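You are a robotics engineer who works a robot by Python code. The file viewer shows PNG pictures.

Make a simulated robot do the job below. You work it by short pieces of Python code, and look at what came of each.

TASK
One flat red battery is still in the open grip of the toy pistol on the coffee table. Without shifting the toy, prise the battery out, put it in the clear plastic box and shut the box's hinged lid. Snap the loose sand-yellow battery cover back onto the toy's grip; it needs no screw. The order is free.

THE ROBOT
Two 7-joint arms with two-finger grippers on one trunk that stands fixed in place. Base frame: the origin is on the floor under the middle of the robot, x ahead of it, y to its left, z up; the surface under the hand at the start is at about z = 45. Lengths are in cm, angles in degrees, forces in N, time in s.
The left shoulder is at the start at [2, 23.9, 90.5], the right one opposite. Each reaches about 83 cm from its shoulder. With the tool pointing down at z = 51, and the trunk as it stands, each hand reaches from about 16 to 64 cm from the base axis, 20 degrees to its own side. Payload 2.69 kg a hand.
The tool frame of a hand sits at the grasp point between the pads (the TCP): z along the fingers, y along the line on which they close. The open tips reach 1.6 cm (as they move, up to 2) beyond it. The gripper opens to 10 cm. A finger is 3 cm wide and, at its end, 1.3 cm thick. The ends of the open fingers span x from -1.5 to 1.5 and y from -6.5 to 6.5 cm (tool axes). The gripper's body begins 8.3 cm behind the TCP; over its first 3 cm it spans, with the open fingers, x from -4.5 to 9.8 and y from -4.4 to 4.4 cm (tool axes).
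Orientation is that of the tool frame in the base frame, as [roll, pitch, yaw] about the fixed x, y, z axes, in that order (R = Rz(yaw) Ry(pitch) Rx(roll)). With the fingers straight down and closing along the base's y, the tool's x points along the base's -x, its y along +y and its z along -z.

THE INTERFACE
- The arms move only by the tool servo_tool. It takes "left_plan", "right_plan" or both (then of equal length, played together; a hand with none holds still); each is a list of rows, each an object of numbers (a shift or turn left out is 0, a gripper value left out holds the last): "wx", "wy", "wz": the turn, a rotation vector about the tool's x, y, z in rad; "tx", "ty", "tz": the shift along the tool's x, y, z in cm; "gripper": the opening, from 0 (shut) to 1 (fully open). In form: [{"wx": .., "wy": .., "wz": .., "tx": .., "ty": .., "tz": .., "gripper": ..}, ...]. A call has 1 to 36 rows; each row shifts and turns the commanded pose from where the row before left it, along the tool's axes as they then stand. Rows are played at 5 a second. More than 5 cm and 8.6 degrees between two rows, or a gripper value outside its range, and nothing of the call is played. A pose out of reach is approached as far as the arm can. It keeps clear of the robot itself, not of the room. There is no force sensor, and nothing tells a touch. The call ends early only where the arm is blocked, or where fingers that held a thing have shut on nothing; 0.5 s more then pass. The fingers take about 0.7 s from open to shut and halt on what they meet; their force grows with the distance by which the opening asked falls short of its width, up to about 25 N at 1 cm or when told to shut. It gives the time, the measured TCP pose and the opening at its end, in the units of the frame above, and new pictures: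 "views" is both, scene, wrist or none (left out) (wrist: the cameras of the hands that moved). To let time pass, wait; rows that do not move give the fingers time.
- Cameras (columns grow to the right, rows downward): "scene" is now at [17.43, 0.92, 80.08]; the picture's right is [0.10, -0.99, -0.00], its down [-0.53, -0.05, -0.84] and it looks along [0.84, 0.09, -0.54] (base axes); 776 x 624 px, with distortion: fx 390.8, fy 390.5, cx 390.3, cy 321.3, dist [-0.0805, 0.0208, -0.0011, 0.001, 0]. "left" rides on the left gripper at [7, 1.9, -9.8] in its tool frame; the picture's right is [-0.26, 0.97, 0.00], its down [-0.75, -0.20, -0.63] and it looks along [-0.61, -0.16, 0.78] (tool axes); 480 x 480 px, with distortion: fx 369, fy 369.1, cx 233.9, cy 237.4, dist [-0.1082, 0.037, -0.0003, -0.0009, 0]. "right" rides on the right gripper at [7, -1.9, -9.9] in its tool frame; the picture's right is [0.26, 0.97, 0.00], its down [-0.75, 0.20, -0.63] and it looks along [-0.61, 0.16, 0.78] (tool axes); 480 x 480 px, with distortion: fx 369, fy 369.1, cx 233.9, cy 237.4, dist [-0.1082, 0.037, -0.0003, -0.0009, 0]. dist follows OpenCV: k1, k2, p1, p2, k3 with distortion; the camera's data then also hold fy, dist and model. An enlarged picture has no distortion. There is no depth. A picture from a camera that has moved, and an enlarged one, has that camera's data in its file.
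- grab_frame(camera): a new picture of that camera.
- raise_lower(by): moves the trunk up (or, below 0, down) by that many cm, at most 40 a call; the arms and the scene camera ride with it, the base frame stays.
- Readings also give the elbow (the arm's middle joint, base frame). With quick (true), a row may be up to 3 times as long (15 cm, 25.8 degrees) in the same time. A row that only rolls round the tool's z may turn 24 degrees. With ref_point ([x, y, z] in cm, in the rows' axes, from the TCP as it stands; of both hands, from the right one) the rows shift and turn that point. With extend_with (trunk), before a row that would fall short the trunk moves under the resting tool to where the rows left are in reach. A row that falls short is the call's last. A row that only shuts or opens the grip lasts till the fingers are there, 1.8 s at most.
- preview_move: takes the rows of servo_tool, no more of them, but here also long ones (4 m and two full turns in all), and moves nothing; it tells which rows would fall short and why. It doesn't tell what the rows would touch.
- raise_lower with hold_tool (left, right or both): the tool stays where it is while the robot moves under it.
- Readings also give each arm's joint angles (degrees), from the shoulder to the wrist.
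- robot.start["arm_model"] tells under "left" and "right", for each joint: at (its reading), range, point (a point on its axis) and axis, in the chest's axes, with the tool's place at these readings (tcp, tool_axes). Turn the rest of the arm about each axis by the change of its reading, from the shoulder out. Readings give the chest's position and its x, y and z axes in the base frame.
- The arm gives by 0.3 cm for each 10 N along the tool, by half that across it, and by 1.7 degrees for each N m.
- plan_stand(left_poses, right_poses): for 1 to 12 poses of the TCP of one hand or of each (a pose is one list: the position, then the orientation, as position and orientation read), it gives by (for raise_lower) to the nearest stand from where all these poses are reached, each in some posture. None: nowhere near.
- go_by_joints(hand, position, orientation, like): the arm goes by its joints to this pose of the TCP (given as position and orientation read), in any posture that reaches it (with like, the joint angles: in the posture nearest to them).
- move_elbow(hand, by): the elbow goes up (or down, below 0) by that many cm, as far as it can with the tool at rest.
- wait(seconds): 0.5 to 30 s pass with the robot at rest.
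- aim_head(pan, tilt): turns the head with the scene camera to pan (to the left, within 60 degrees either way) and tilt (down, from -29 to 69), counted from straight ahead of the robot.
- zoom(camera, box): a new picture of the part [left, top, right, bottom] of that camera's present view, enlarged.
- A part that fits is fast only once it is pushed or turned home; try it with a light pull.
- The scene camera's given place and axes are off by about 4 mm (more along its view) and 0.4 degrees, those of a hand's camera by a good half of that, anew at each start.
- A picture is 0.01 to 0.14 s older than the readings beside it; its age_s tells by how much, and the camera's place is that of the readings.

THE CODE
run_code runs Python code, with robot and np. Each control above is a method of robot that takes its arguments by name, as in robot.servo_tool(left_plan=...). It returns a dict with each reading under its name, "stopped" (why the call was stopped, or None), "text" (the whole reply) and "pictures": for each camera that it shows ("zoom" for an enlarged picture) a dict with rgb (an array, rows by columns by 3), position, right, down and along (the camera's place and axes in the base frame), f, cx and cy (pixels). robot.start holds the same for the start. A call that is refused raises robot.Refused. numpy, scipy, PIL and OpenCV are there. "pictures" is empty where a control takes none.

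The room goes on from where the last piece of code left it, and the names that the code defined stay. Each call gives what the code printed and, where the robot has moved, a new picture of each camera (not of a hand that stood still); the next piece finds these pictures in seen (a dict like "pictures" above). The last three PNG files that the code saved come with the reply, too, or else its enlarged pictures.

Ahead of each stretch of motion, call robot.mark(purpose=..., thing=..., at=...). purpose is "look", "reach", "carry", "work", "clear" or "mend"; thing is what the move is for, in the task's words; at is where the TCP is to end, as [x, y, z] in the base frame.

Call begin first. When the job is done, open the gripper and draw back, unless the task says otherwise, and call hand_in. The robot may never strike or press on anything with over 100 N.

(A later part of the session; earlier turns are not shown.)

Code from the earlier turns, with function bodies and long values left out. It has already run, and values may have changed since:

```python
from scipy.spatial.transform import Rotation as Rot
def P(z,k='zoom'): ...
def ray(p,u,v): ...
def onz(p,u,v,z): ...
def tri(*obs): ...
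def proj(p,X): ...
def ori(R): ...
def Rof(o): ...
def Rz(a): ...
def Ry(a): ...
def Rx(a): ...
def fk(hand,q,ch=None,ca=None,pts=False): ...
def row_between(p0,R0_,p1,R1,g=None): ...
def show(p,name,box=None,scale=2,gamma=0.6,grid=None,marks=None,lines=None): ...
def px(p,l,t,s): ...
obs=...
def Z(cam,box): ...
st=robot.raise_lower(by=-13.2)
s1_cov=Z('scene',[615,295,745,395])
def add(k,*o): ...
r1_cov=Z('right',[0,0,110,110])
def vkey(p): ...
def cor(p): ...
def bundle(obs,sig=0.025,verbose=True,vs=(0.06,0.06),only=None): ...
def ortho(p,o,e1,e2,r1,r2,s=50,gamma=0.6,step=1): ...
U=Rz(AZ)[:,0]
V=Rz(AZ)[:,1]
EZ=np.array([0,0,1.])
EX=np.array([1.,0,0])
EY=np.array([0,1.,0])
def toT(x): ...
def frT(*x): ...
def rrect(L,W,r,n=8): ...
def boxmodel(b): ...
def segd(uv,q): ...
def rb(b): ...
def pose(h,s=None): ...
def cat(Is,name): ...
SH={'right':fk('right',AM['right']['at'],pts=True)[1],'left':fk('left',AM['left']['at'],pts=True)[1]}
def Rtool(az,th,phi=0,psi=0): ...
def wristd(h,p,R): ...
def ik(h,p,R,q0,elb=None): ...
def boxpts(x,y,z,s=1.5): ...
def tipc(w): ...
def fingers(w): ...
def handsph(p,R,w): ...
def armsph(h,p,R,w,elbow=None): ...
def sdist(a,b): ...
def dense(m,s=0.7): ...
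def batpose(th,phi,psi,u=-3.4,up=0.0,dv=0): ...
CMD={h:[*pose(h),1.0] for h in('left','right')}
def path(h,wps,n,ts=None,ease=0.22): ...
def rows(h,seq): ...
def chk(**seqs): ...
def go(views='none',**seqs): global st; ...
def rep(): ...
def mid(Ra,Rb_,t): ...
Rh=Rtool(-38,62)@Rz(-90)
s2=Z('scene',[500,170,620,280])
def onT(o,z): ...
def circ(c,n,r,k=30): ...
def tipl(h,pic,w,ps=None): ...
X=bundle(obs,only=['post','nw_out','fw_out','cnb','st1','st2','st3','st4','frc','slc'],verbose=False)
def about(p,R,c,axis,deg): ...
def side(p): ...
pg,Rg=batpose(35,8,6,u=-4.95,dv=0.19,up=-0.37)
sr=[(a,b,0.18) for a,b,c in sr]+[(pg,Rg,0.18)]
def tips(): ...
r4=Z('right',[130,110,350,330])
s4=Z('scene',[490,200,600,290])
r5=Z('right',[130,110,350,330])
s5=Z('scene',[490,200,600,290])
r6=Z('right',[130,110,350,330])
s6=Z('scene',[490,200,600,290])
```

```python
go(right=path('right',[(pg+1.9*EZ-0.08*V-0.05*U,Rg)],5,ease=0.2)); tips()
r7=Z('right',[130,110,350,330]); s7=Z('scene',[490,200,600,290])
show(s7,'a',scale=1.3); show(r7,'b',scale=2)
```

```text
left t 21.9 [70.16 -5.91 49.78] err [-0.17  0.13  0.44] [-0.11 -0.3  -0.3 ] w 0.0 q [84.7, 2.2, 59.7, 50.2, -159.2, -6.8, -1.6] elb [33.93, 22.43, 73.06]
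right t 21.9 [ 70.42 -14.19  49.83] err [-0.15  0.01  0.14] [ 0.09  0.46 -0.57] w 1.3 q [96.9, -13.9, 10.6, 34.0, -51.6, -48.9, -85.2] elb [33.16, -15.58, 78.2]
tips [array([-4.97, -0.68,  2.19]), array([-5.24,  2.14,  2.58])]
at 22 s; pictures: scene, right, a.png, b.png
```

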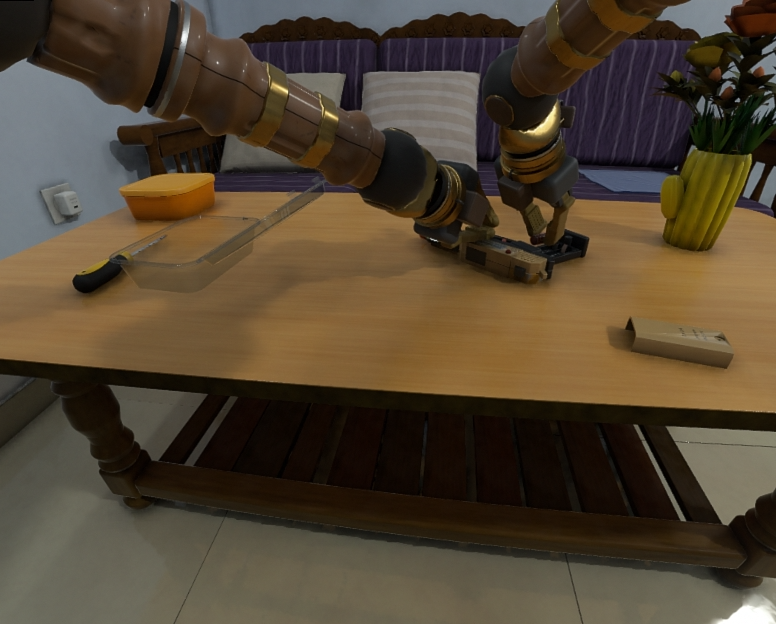

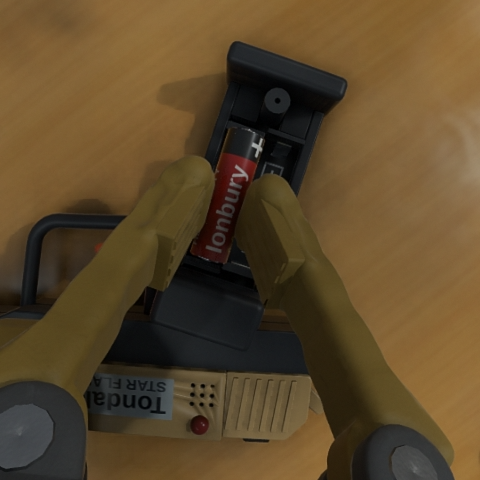

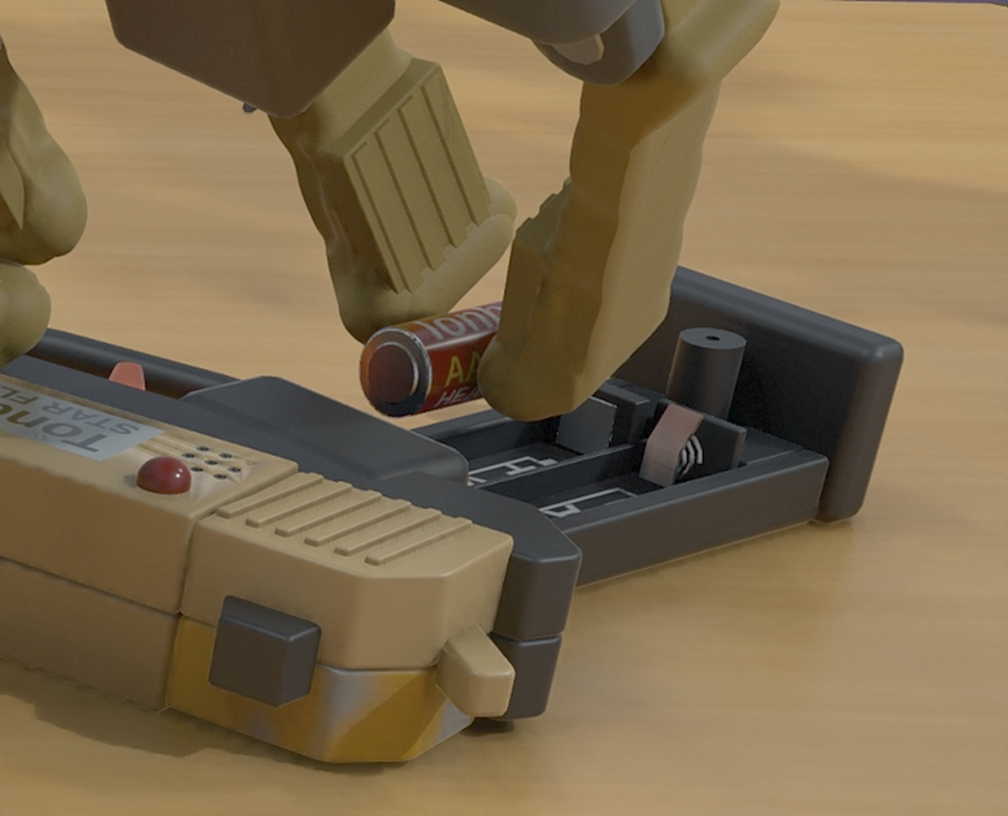

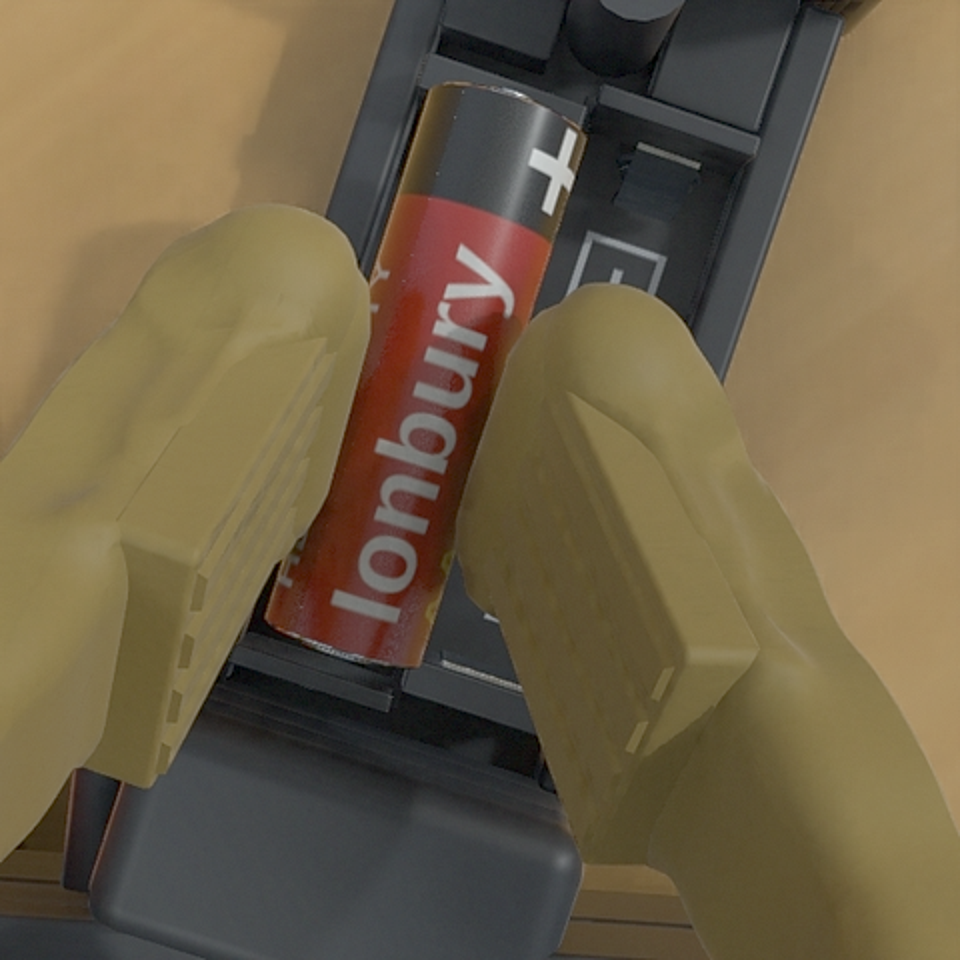

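```python
def batlines(c,a,pic):
    o=cor(pic)['position']; n=np.cross(a,c-o); n/=np.linalg.norm(n); e0=c-2.52*a; e1=c+2.38*a
    return [circ(e0,a,0.71),circ(e1,a,0.71),circ(c+2.52*a,a,0.27),np.array([e0+n*.715,e1+n*.715]),np.array([e0-n*.715,e1-n*.715])]
A=px(s7,0,0,1.3);B=px(r7,0,0,2)
em,e=tri((cor(s7),)+A(392,372)[1:],(cor(r7),)+B(341,643)[1:]); print(toT(em),e)
ep=onz(cor(r7),*B(508,108)[1:],em[2]); print(toT(ep),np.linalg.norm(ep-em))
ba=(ep-em)/np.linalg.norm(ep-em); bc=em+2.52*ba
p,R=pose('right'); BC=R.T@(bc-p); BA=R.T@ba; print(BC,BA)
show(cor(s7),'a',box=[200,100,620,400],scale=2,lines=batlines(bc,ba,s7)); show(cor(r7),'b',scale=1.5,lines=batlines(bc,ba,r7))
BW=-(EZ-BA*BA[2]); BW/=np.linalg.norm(BW); BV=np.cross(BW,BA)
def leftrel(beta,sy,depth=0.3):
    zl=np.cos(np.radians(beta))*BW+np.sin(np.radians(beta))*BV; yl=sy*BA; Rl=np.stack([np.cross(yl,zl),yl,zl],1)
    return BC-zl*(1.2-depth),Rl
for beta in (-75,-60,-45,-30,0,30,45,60,75):
    pl,Rl=leftrel(beta,1); print(beta,[round(sdist(handsph(np.zeros(3),np.eye(3),1.3),handsph(*leftrel(beta,s),5.05)),2) for s in(1,-1)],np.degrees(np.arccos(Rl[2,2])).round())
Rdrop=Rtool(-6,30); Rcov=Rtool(-104.5,35,12)
def ang(A_,B_): return np.degrees(Rot.from_matrix(A_.T@B_).magnitude())
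from scipy.optimize import minimize
HC=np.array([56,-4,54.])
for sy in(1,-1):
  for beta in(-60,-45,-30,0,30,45,60):
    pl,Rl=leftrel(beta,sy)
    def cost(w):
        R=Rot.from_rotvec(w).as_matrix()@Rg; L=R@Rl
        c=ang(Rg,R)**2+ang(R,Rcov)**2+ang(Rh,L)**2+ang(L,Rdrop)**2
        c+=3e5*max(0,L[2,2]+0.05)**2+3e5*max(0,R[2,2]+0.05)**2+3e5*max(0,0.25-L[0,2])**2+3e5*max(0,0.25-R[0,2])**2
        return c
    s=min((minimize(cost,w0) for w0 in([0,0,1.5],[1,0,0],[1,-1,1])),key=lambda s:s.fun); R=Rot.from_rotvec(s.x).as_matrix()@Rg; L=R@Rl
    print(sy,beta,int(s.fun),np.array([ang(Rg,R),ang(R,Rcov),ang(Rh,L),ang(L,Rdrop)]).round(),'zr',R[:,2],'xr',R[:,0],'zl',L[:,2],'xl',L[:,0])
```

```text
[-6.53  0.84  1.93] [0.04, 0.04]
[-1.61  0.87  1.93] 4.923800510721779
[-0.07  0.04  2.12] [0.82 0.09 0.57]
-75 [0.14, 0.14] 102.0
-60 [0.23, 0.23] 114.0
-45 [0.36, 0.36] 126.0
-30 [0.34, 0.34] 135.0
0 [0.34, 0.34] 145.0
30 [0.53, 0.53] 135.0
45 [0.67, 0.67] 126.0
60 [0.56, 0.56] 114.0
75 [0.46, 0.46] 102.0
1 -60 36539 [ 83. 126.  49. 103.] zr [ 0.74  0.67 -0.03] xr [ 0.47 -0.49  0.73] zl [ 0.21 -0.87 -0.46] xl [ 0.49  0.5  -0.72]
1 -45 42091 [ 89. 132.  57. 113.] zr [ 0.63  0.78 -0.03] xr [ 0.59 -0.45  0.67] zl [ 0.21 -0.93 -0.32] xl [ 0.42  0.38 -0.83]
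1 -30 47476 [ 93. 136.  67. 123.] zr [ 0.51  0.86 -0.04] xr [ 0.71 -0.4   0.57] zl [ 0.21 -0.96 -0.17] xl [ 0.34  0.24 -0.91]
1 0 58575 [ 98. 132.  94. 149.] zr [ 0.38  0.92 -0.02] xr [ 0.92 -0.38  0.02] zl [ 0.21 -0.98 -0.03] xl [-0.09  0.01 -1.  ]
1 30 34463 [76. 95. 98. 98.] zr [ 0.21 -0.97 -0.07] xr [0.84 0.14 0.53] zl [ 0.53  0.85 -0.04] xl [-0.38  0.28  0.88]
1 45 28429 [63. 84. 92. 93.] zr [ 0.22 -0.95 -0.22] xr [0.75 0.02 0.66] zl [ 0.64  0.77 -0.04] xl [-0.34  0.33  0.88]
1 60 22820 [51. 72. 86. 86.] zr [ 0.22 -0.91 -0.35] xr [ 0.65 -0.13  0.75] zl [ 0.76  0.65 -0.04] xl [-0.27  0.37  0.89]
-1 -60 35481 [ 68. 122.  93.  83.] zr [ 0.23  0.51 -0.83] xr [0.96 0.01 0.27] zl [ 0.22 -0.97 -0.05] xl [0.29 0.02 0.96]
-1 -45 35749 [ 71. 121.  93.  83.] zr [ 0.22  0.67 -0.71] xr [ 0.98 -0.12  0.18] zl [ 0.22 -0.98 -0.04] xl [0.31 0.03 0.95]
-1 -30 35876 [ 76. 119.  89.  82.] zr [ 0.21  0.79 -0.57] xr [ 0.97 -0.24  0.02] zl [ 0.21 -0.98 -0.04] xl [0.38 0.05 0.92]
-1 0 32525 [ 87. 111.  70.  80.] zr [ 0.2   0.9  -0.39] xr [ 0.73 -0.41 -0.55] zl [ 0.21 -0.98 -0.03] xl [0.72 0.13 0.68]
-1 30 28390 [98. 96. 45. 86.] zr [ 0.24  0.84 -0.49] xr [ 0.06 -0.52 -0.85] zl [ 0.29 -0.96 -0.03] xl [0.95 0.29 0.12]
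-1 45 27623 [100.  91.  36.  89.] zr [ 0.24  0.79 -0.56] xr [-0.1  -0.55 -0.83] zl [ 0.45 -0.89 -0.04] xl [ 0.89  0.45 -0.02]
-1 60 26879 [99. 85. 30. 94.] zr [ 0.24  0.72 -0.65] xr [-0.24 -0.61 -0.76] zl [ 0.6  -0.8  -0.04] xl [ 0.79  0.59 -0.15]
at 22 s; pictures: a.png, b.png
```

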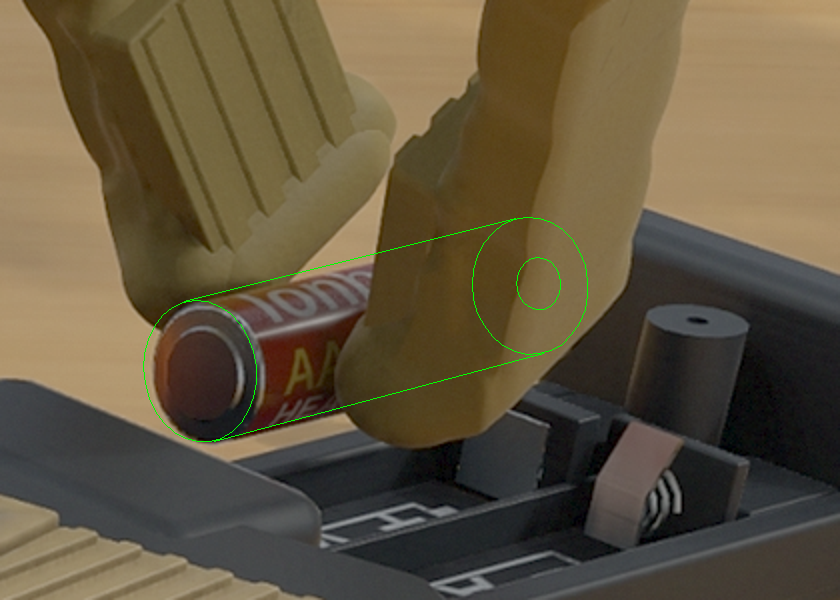

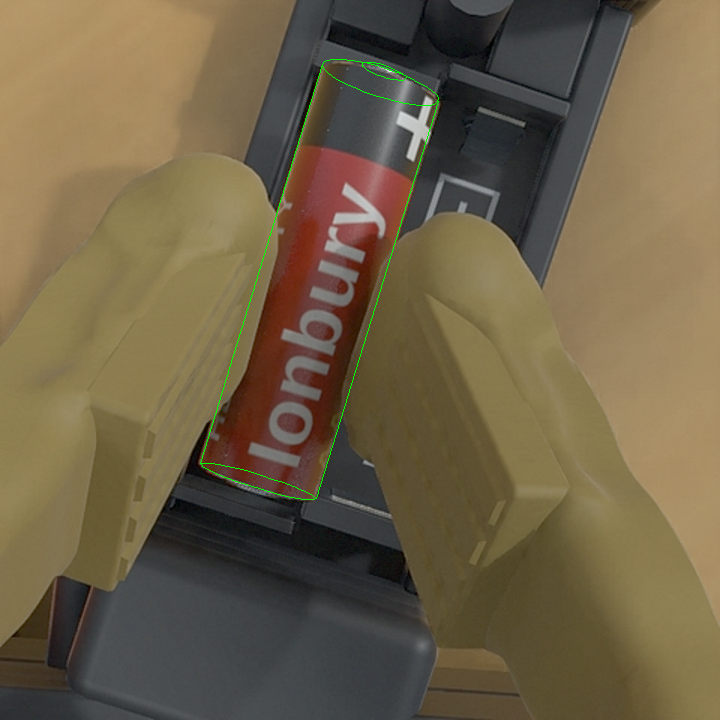

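```python
for beta in(-55,-60,-65,-70):
    for xo in(0,0.3,0.5):
        pl,Rl=leftrel(beta,-1); print(beta,xo,round(sdist(handsph(np.zeros(3),np.eye(3),1.3),handsph(pl-xo*Rl[:,0],Rl,5.0)),2),end=' | ')
    print()
pl,Rl=leftrel(-62,-1); pl=pl-0.3*Rl[:,0]
LH=Rtool(-68,85); RH=LH@Rl.T; HC=np.array([53,-11,52.5]); pRH=HC-RH@BC; pLH=pRH+RH@pl
print(RH[:,2],RH[:,0],pRH,pLH,ang(Rg,RH),ang(Rh,LH))
pl0,pr0=CMD['left'][0],CMD['right'][0]
sl=path('left',[(pl0+np.array([-2.2,1.6,2.6]),Rh,0.0),(np.array([59,-3,54.5]),mid(Rh,LH,0.5),0.4),(pLH-3.0*LH[:,2],LH,0.68)],22,ts=[0.17,0.58,1])
sr=path('right',[(pr0+np.array([-0.8,-0.8,3.0]),Rg,0.0),(np.array([62.5,-16,55.5]),mid(Rg,RH,0.55),0.0),(pRH,RH,0.0)],22,ts=[0.17,0.58,1])
chk(left=sl,right=sr)
TOY=np.array([[*(frT(u,v,0)[:2]),47.3,1.0] for u in np.arange(-15,1.5,1) for v in(-1.2,0,1.2)]+[[*(np.array([63,-12.5])+t*np.array([.66,.75])+s*np.array([.75,-.66])),47.3,1.0] for t in np.arange(0,19,1) for s in(-1.5,0,1.5)])
print(np.array([sdist(handsph(a,b,c*10),TOY) for a,b,c in sl]).round(1))
```

```text
-55 0 0.25 | -55 0.3 0.45 | -55 0.5 0.6 | 
-60 0 0.21 | -60 0.3 0.41 | -60 0.5 0.55 | 
-65 0 0.18 | -65 0.3 0.36 | -65 0.5 0.5 | 
-70 0 0.15 | -70 0.3 0.33 | -70 0.5 0.46 | 
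[ 0.36  0.63 -0.69] [0.84 0.1  0.53] [ 52.28 -12.29  54.02] [ 52.65 -10.14  52.28] 77.5600208219745 103.75824119696719
left 22 max step 1.49 9.87 wrist 60.23
right 22 max step 1.59 8.07 wrist 62.42
every row is in reach
arm-arm [0.5 0.8 1.3 2.1 2.8 3.3 3.9 4.7 5.8 6.9 7.9 8.1 8.2 7.9 7.2 6.3 5.1 4.
 3.1 2.5 2.2 2.1]
left box [5.3 5.3 5.3 4.7 3.8 3.1 2.6 2.2 2.2 2.9 3.7 4.5 4.6 4.7 4.9 5.1 5.4 5.6
 5.8 5.9 6.  6. ] low 47.49
right box [18.3 18.4 18.6 18.9 19.3 19.7 20.6 21.9 23.3 24.7 26.2 27.6 27.9 27.8
 27.6 27.2 26.7 26.1 25.8 25.5 25.4 25.4] low 47.69
[-0.8 -0.5  0.1  0.8  1.5  1.9  2.3  2.6  3.1  3.8  4.5  5.1  5.5  5.8
  6.   6.1  6.2  6.4  6.5  6.7  6.8  6.8]
at 22 s; pictures: scene
```

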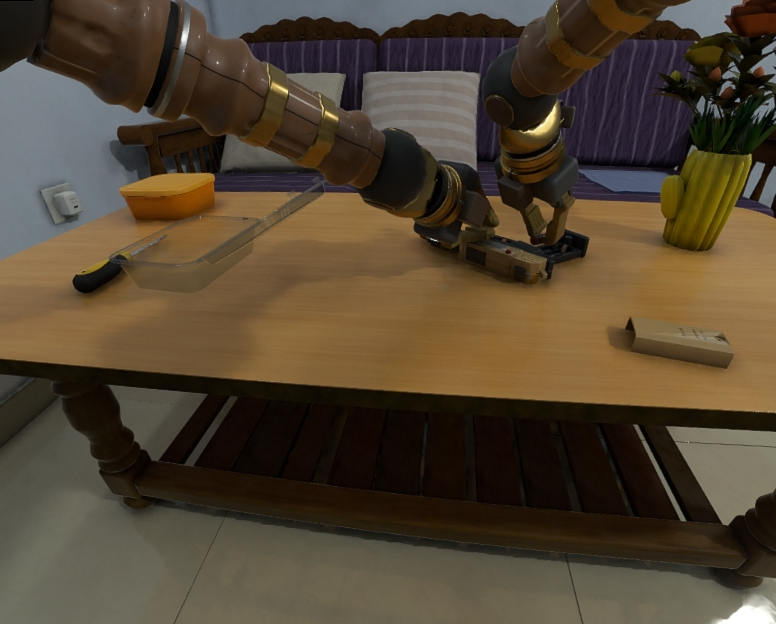

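```python
def armsph(h,p,R,w,elbow=None):
    W=p-20.5*R[:,2]
    p0,R0_=pose(h); d0=p0-20.5*R0_[:,2]-SH[h]; d0/=np.linalg.norm(d0); e0=np.array(st[h+'_elbow'])-SH[h]; e0-=d0*(e0@d0)
    d=W-SH[h];L=np.linalg.norm(d);d/=L;L=min(L-1.4,62.2);a=(32.37**2-29.9**2+L*L)/(2*L);up=e0-d*(e0@d);up/=np.linalg.norm(up)
    elbow=SH[h]+a*d+np.sqrt(max(0,32.37**2-a*a))*up
    return np.vstack([handsph(p,R,w),[list(W+(elbow-W)*t)+[4.5] for t in np.linspace(0,1,12)]])
sl=path('left',[(pl0+np.array([-0.1,0.1,1.0]),Rh,0.0),(pl0+np.array([-2.0,0.4,3.2]),mid(Rh,LH,0.06),0.0),(np.array([59,-5.5,55]),mid(Rh,LH,0.52),0.4),(pLH-3.0*LH[:,2],LH,0.68)],25,ts=[0.05,0.17,0.57,1])
sr=path('right',[(pr0+np.array([-0.8,-1.0,3.0]),mid(Rg,RH,0.06),0.0),(np.array([62.5,-16.5,55.5]),mid(Rg,RH,0.55),0.0),(pRH,RH,0.0)],25,ts=[0.15,0.57,1])
chk(left=sl,right=sr)
print(np.array([sdist(handsph(a,b,c*10),TOY) for a,b,c in sl]).round(1))
print(np.array([a for a,b,c in sl[:6]]))
```

```text
left 25 max step 1.34 7.05 wrist 60.31
right 25 max step 1.46 5.44 wrist 62.4
every row is in reach
arm-arm [0.4 0.6 0.9 1.2 1.9 2.6 3.1 3.7 4.4 5.1 5.7 5.9 6.1 6.3 6.3 6.1 5.7 5.1
 4.5 3.7 3.1 2.6 2.3 2.2 2.1]
left box [5.5 5.6 5.7 5.6 5.  4.4 4.  3.9 4.2 4.7 5.2 5.9 6.3 6.1 6.1 6.  6.1 6.1
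 6.2 6.2 6.2 6.2 6.2 6.2 6.2] low 47.47
right box [18.3 18.5 18.8 19.2 19.8 20.4 21.3 22.3 23.3 24.4 25.5 26.6 27.6 28.4
 28.3 28.2 28.  27.6 27.1 26.5 26.1 25.8 25.5 25.4 25.4] low 47.67
[-0.8 -0.5 -0.1  0.6  1.5  2.2  2.6  2.7  2.9  3.1  3.3  3.7  4.   4.4
  4.7  5.1  5.4  5.7  6.   6.2  6.4  6.6  6.7  6.8  6.8]
[[70.33 -6.03 49.44]
 [70.32 -6.   49.72]
 [70.26 -5.95 50.18]
 [70.05 -5.87 50.84]
 [69.39 -5.75 51.7 ]
 [68.38 -5.64 52.51]]
at 22 s; pictures: scene
```

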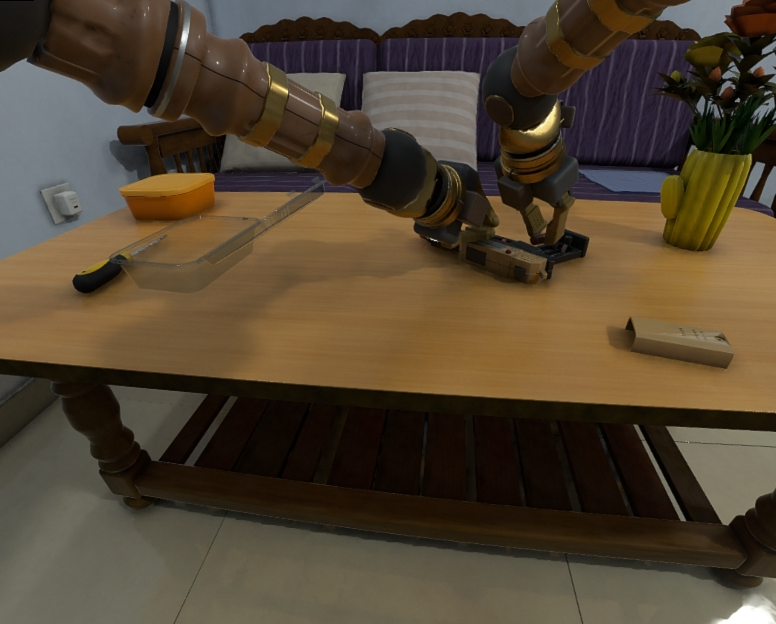

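```python
robot.mark(purpose='carry',thing='battery',at=list(pRH))
go(left=sl,right=sr)
r8=Z('right',[110,60,380,330]); l8=Z('left',[90,60,390,360]); u,v=proj(cor(dict(seen['scene'],cam='scene')),HC)[0]; s8=Z('scene',[u-80,v-60,u+60,v+50])
show(s8,'a',scale=1.3); show(r8,'b',scale=2); show(l8,'c',scale=2)
```

```text
left t 27.9 [51.45 -7.32 52.48] err [-0.08  0.05 -0.06] [-0.07 -0.1  -0.1 ] w 6.89 q [59.7, 28.2, 92.5, 89.9, -147.4, 8.1, -151.1] elb [27.75, 36.44, 62.31]
right t 27.9 [ 52.17 -12.18  54.17] err [-0.11  0.11  0.15] [-0.01  0.16 -0.21] w 0.0 q [107.4, 44.8, 51.4, 105.3, -71.5, -15.5, -153.6] elb [26.05, -44.96, 82.93]
at 28 s; pictures: scene, right, left, a.png, b.png, c.png
```

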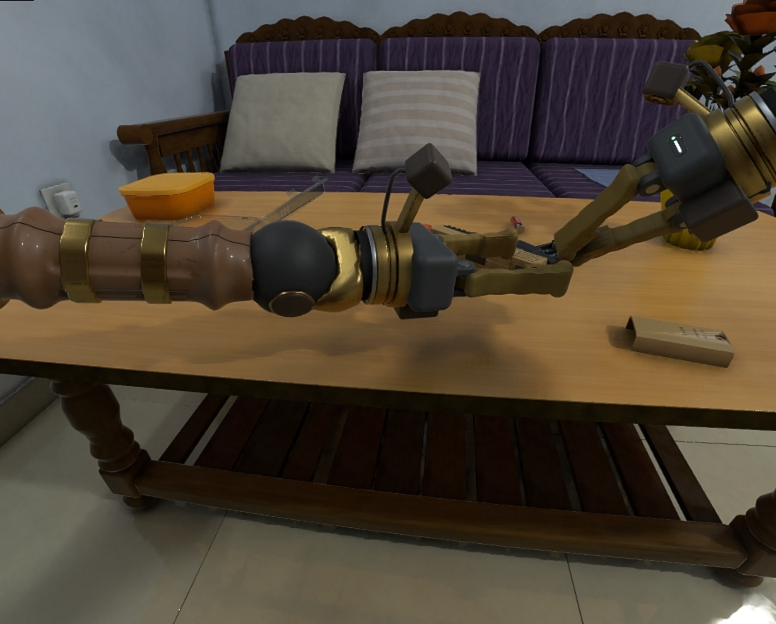

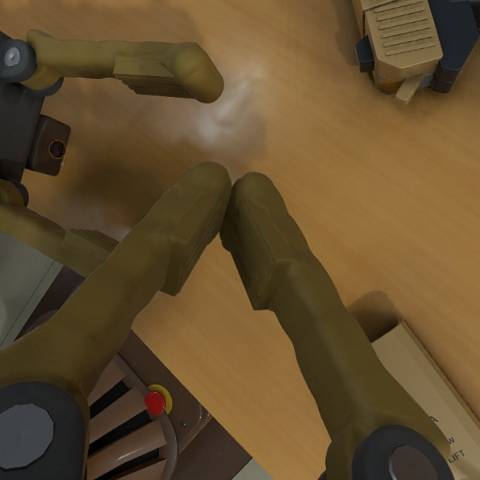

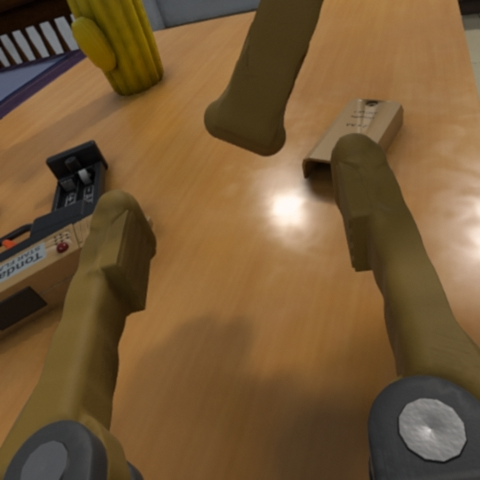

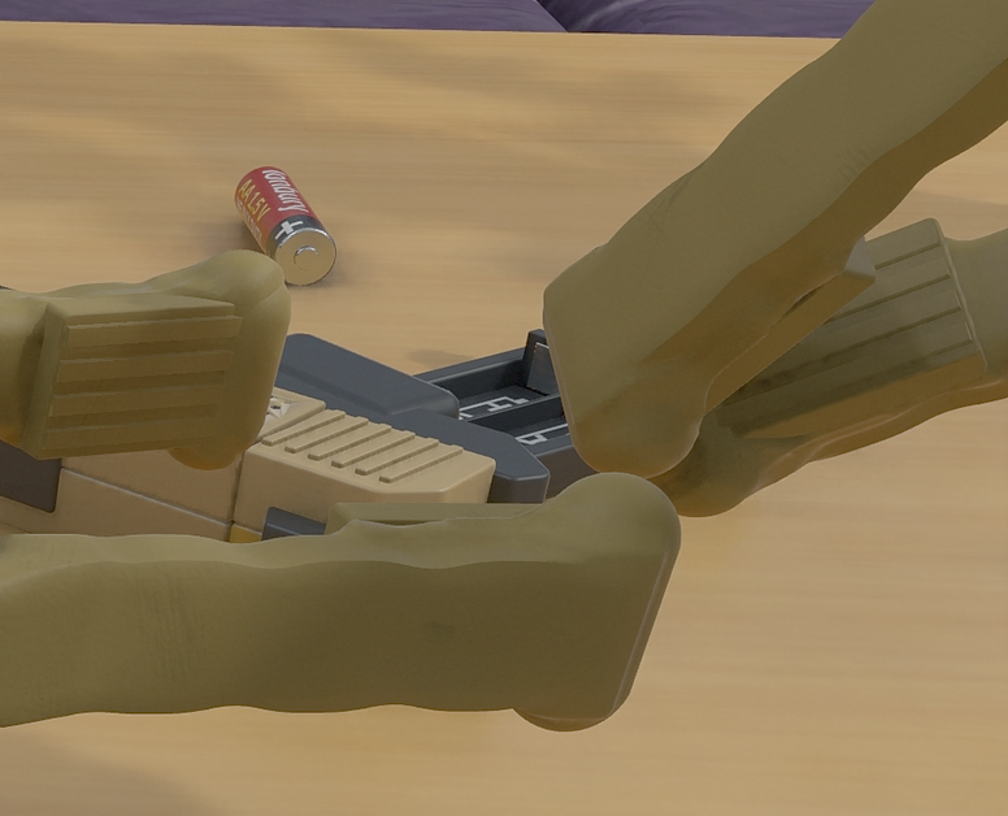

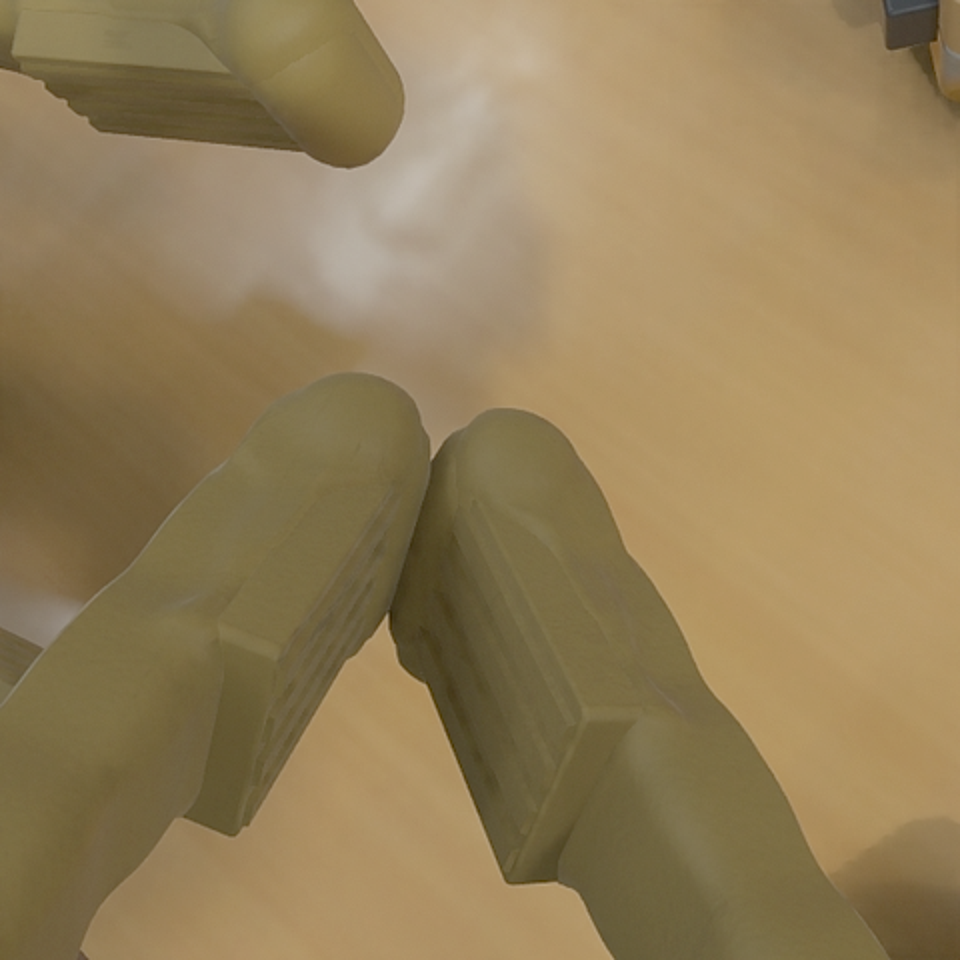

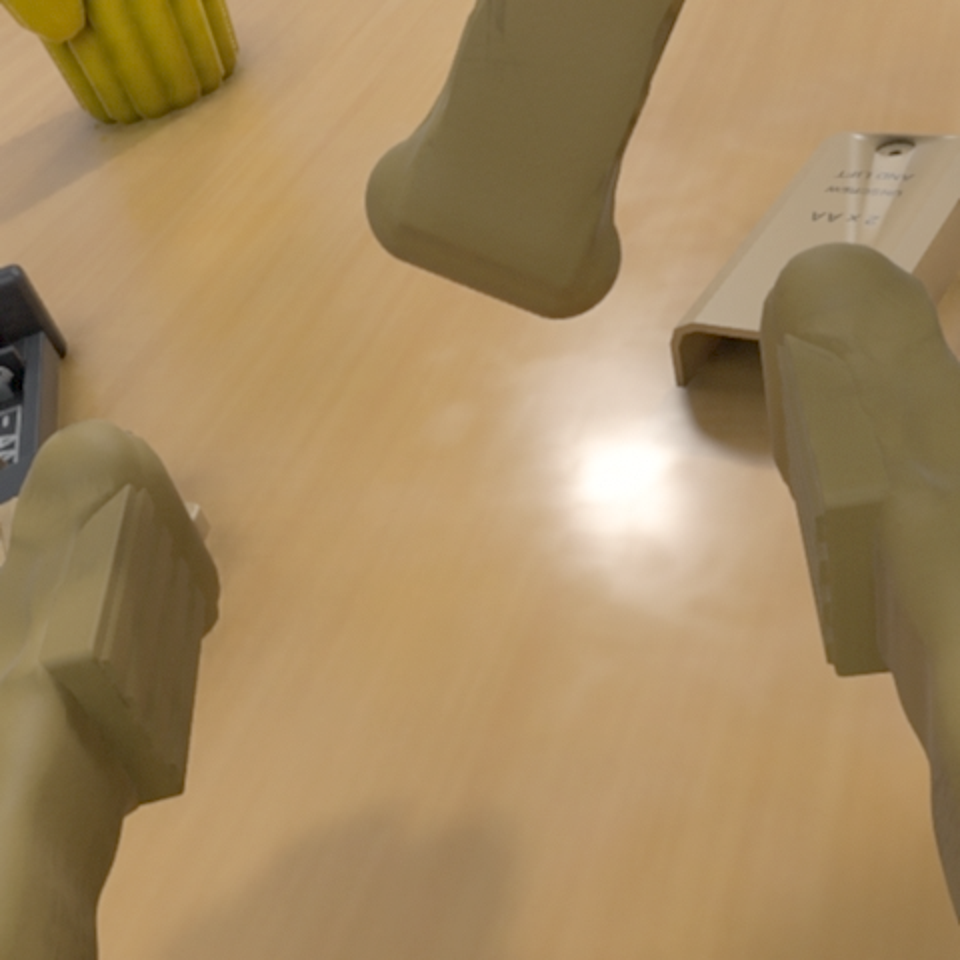

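```python
ZT=45.05
s9=Z('scene',[495,205,540,241]); show(s9,'a',scale=1.3,grid=50)
A=px(s8,0,0,1.3)
for o in (A(307,256),A(262,193)): print(onz(cor(s8),o[1],o[2],ZT+0.715))
l9=Z('left',[0,130,150,280])
show(cor(l9),'b',scale=2,marks=[X[k] for k in('post','nw_out','fw_out','st3','st4','fplus','e2_in')])
r9=Z('right',[60,300,260,480]); show(r9,'c',scale=1.5)
```

```text
[ 80.96 -13.47  45.77]
[ 85.74 -13.2   45.77]
at 28 s; pictures: a.png, b.png, c.png
```

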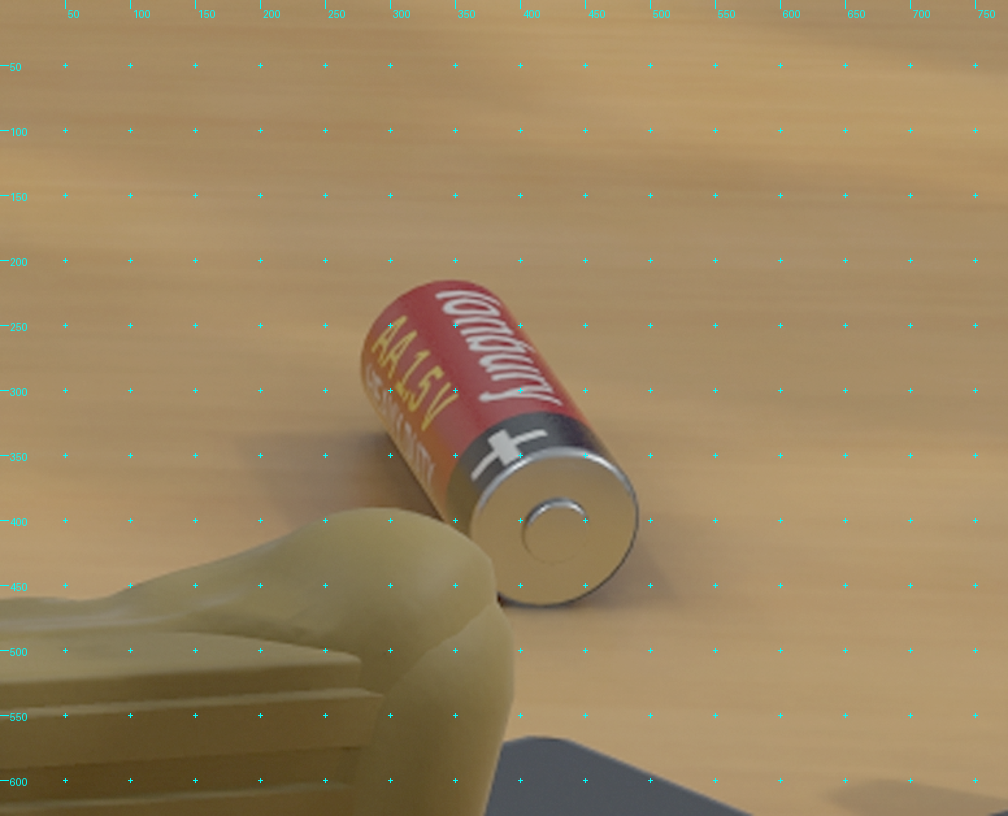

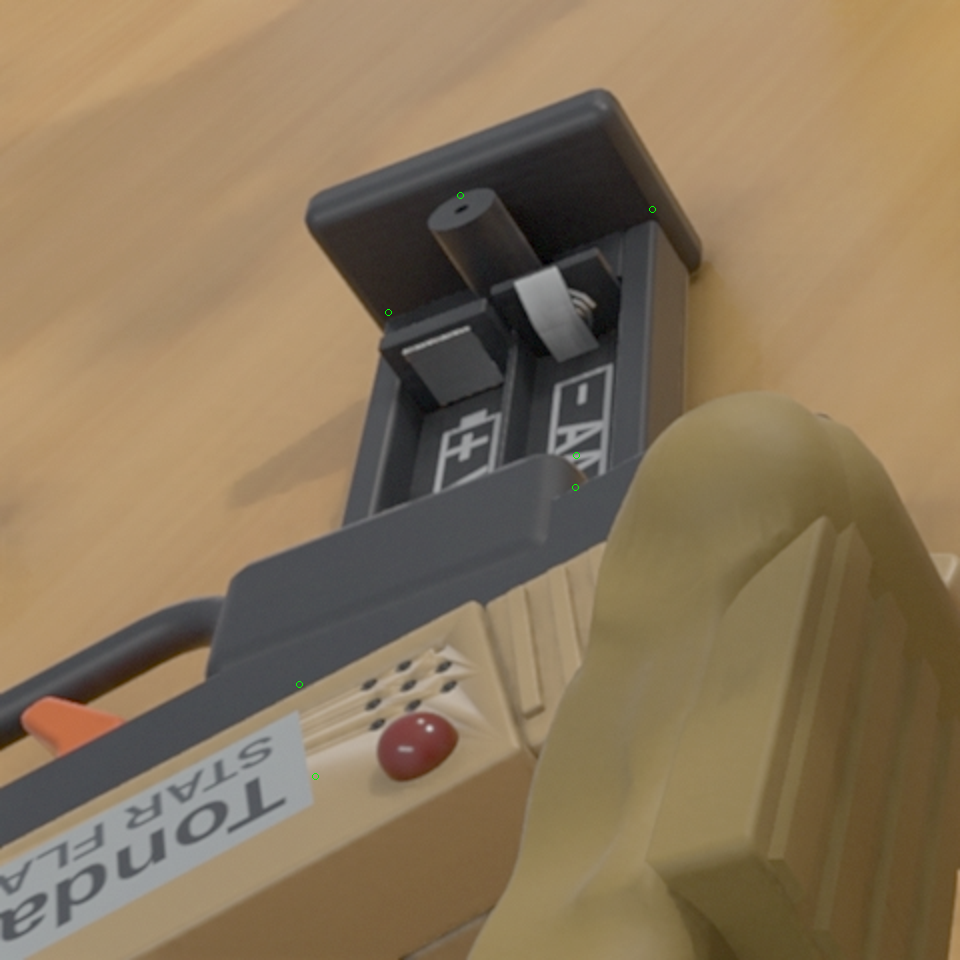

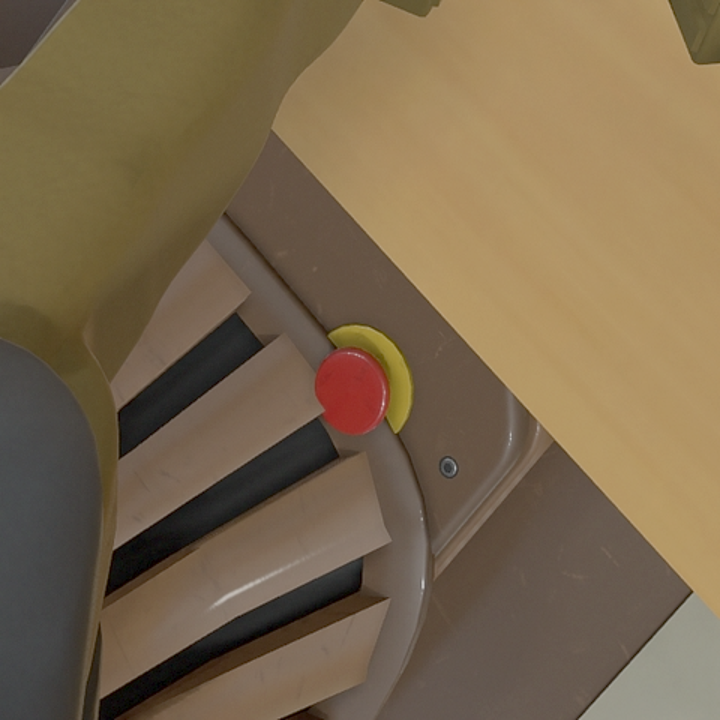

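```python
A=px(s9,0,0,1.3)
e_near=onz(cor(s9),*A(554,533)[1:],ZT+0.715); print(e_near, 'dia px',(640-470)/1.3, 'dist from size', 1.43*s9['f']/((640-470)/1.3), (e_near-cor(s9)['position'])@cor(s9)['along'])
for x in [77.0,77.5,78,78.5,79,79.5,80,80.5]:
    R=Rtool(7.5,68); p=np.array([x,-13.6,46.9])
    sr=path('right',[(np.array([66,-15,55.]),R),(p,R,0.3)],30)
    print(x,round(wristd('right',p,R),2),robot.preview_move(right_plan=rows('right',sr))['text'][:130])
A=px(l9,0,0,2)
for k,o in [('post',A(462,209)),('nw_out',A(654,221)),('st3',A(298,712)),('st4',A(314,804))]:
    print(k,onz(cor(l9),o[1],o[2],X[k][2])-X[k])
l10=Z('left',[290,85,410,205]); show(l10,'a',scale=2,grid=50)
r10=Z('right',[330,300,480,480]); show(r10,'b',scale=2,grid=50)
```

```text
[ 80.72 -13.4   45.77] dia px 130.76923076923077 dist from size 61.794253529411755 63.17527309896147
77.0 61.35 every row is in reach
77.5 61.81 every row is in reach
78 62.27 every row is in reach
78.5 62.73 every row is in reach
79 63.19 every row is in reach
79.5 63.65 right hand would fall short: row 29 (row 29: the arm is stretched; short by 0.7 cm and 0.0 degrees; no clear posture reaches the l
80 64.11 right hand would fall short: row 28, 29 (row 28: the arm is stretched; short by 0.6 cm and 0.0 degrees; no clear posture reaches t
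80.5 64.58 right hand would fall short: row 28, 29 (row 28: the arm is stretched; short by 1.1 cm and 0.0 degrees; no clear posture reaches t
post [-0.31  0.33  0.  ]
nw_out [-0.26  0.3   0.  ]
st3 [-0.33  0.36  0.  ]
st4 [-0.28  0.32  0.  ]
at 28 s; pictures: scene, a.png, b.png
```

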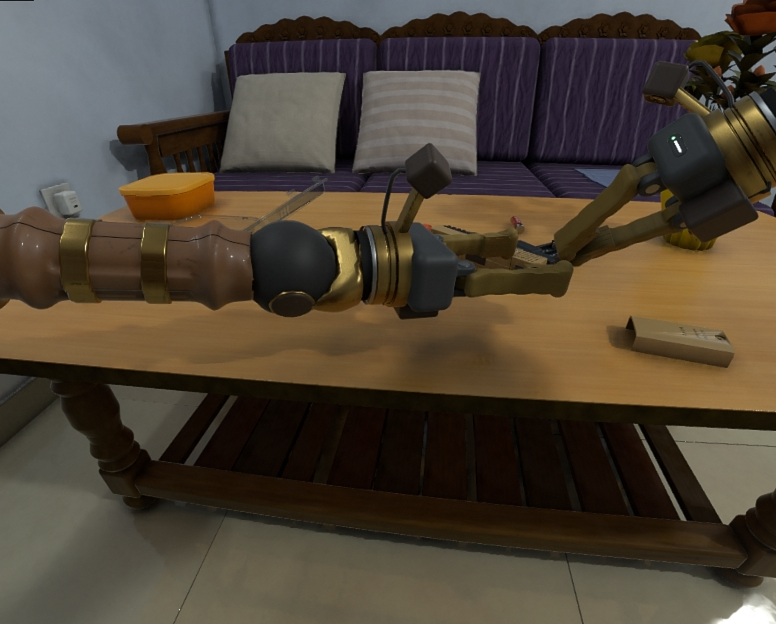

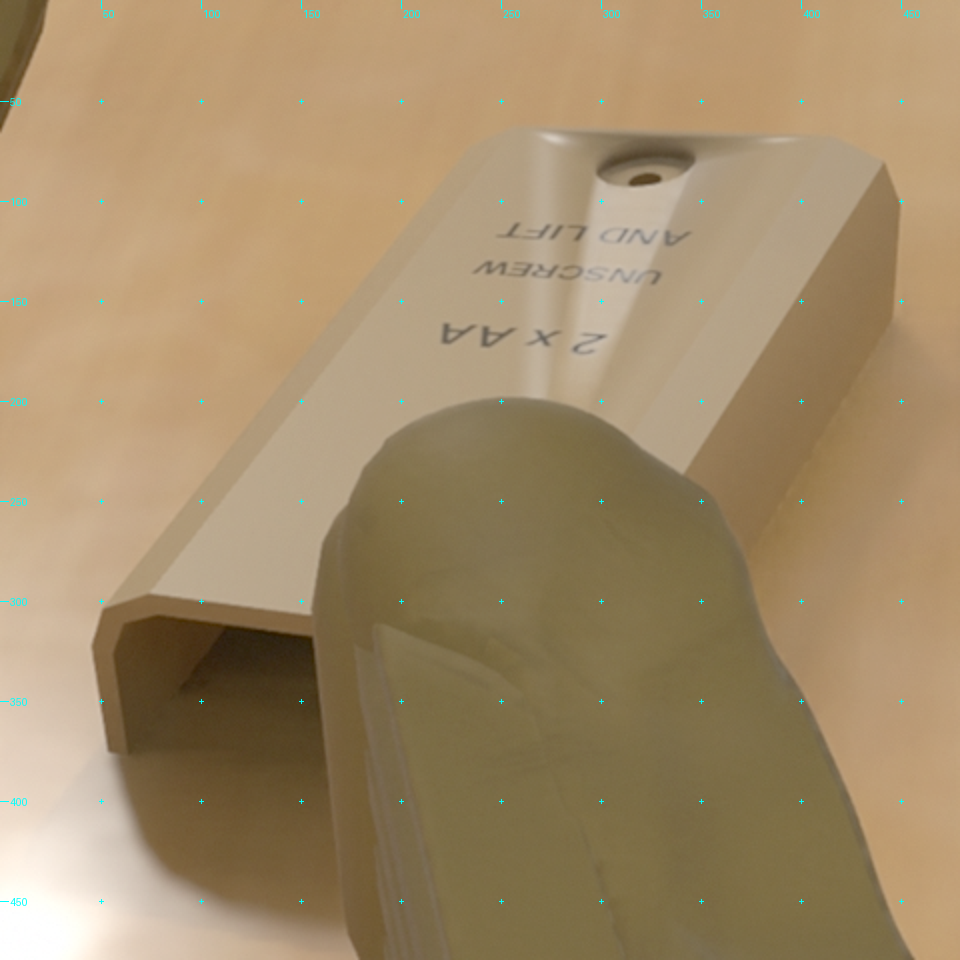

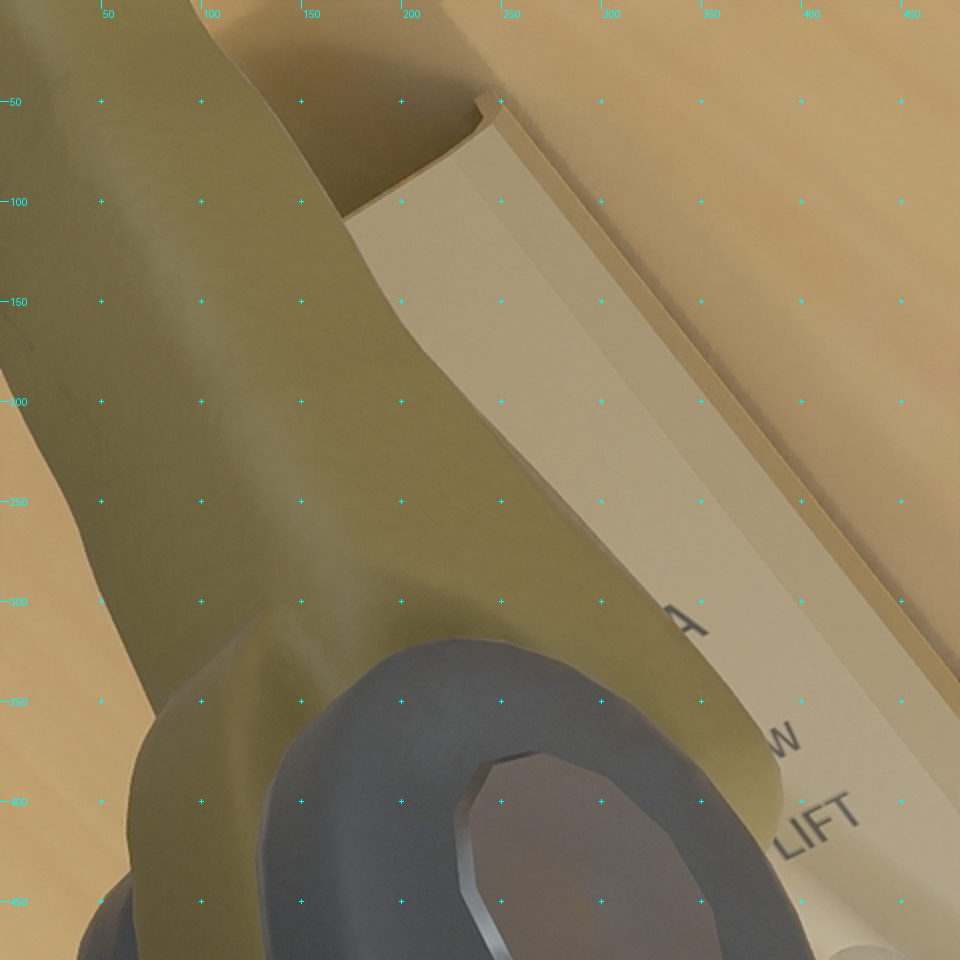

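```python
A=px(l10,0,0,2);B=px(r10,0,0,2)
add('cfb',A(107,751),B(491,88)); add('chole',A(645,179)); add('cx',A(551,339))
C=px(s1_cov,30,100,1.8); D=px(r1_cov,0,0,2.4)
add('cft',A(103,608),B(493,126),C(101,92),D(803,790)); add('cfs',A(92,645),B(505,107),C(82,127),D(816,796)); add('cftt',A(150,594),B(452,153),D(806,738))
Xo=dict(X)
X=bundle(obs,only=['post','nw_out','st3','cnb','cfb','cnb2','chole','cx','cnt','cnt2','cft','cfs','cftt','screw','barcode'],verbose=False)
A=px(l9,0,0,2)
for k,o in [('post',A(462,209)),('nw_out',A(654,221)),('st3',A(298,712)),('st4',A(314,804))]:
    print(k,onz(cor(l9),o[1],o[2],X[k][2])-X[k])
print(onz(cor(s9),*px(s9,0,0,1.3)(554,533)[1:],ZT+0.715))
s10=Z('scene',[490,200,600,290])
I1=ortho(s2,[0,0,48.13],-EY,EX,(9,17),(60,72),s=70); I2=ortho(s10,[0,0,48.13],-EY,EX,(9,17),(60,72),s=70); cat([I1,I2],'a')
```

```text
scene [-0.08  0.07  0.37  0.4  -0.39 -0.08] [0.11 0.13 0.13 0.13 0.1  0.11]
left [-0.14 -0.18  0.08 -0.13  0.1  -0.27] [0.07 0.07 0.1  0.11 0.09 0.11]
right [ 0.32 -0.12  0.15  0.08  0.16  0.06] [0.06 0.06 0.08 0.11 0.1  0.09]
post [ 73.04 -18.59  47.59] [0.05 0.05 0.07] [0.01 0.01 0.02 0.01 0.01 0.01 0.01]
nw_out [ 71.7  -20.34  46.11] [0.05 0.05 0.08] [0.02 0.01 0.01 0.01]
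screw [84.7  35.89 45.11] [0.14 0.09 0.12] [0.01 0.04 0.02 0.02]
barcode [58.54 21.59 50.97] [0.06 0.05 0.07] [0.02 0.01 0.   0.03]
cx [ 49.57 -23.13  46.77] [0.05 0.05 0.08] [0.02 0.02 0.02 0.02 0.05]
cnb [ 48.8  -18.48  44.94] [0.05 0.05 0.08] [0.01 0.01 0.01 0.01]
cfb [ 52.96 -19.54  44.83] [0.04 0.05 0.08] [0.06 0.11 0.01 0.06 0.04 0.02]
cnb2 [ 46.78 -26.36  44.99] [0.11 0.11 0.13] [0.01 0.01]
chole [ 49.07 -26.31  46.57] [0.06 0.06 0.08] [0.02 0.01 0.01]
cnt2 [ 46.87 -26.32  46.63] [0.11 0.11 0.12] [0. 0.]
cnt [ 48.92 -18.49  46.54] [0.05 0.05 0.08] [0. 0. 0.]
st3 [66.66 -9.03 48.07] [0.06 0.04 0.07] [0.01 0.01]
cft [ 52.8  -19.48  46.49] [0.04 0.05 0.08] [0.02 0.02 0.02 0.01]
cfs [ 52.98 -19.54  46.01] [0.04 0.05 0.08] [0.03 0.01 0.03 0.01]
cftt [ 52.35 -19.38  46.67] [0.04 0.05 0.08] [0.   0.02 0.01]
post [-0.14  0.15  0.  ]
nw_out [-0.09  0.12  0.  ]
st3 [-0.14  0.2   0.  ]
st4 [-0.09  0.17  0.  ]
[ 80.61 -13.3   45.77]
at 28 s; pictures: a.png
```

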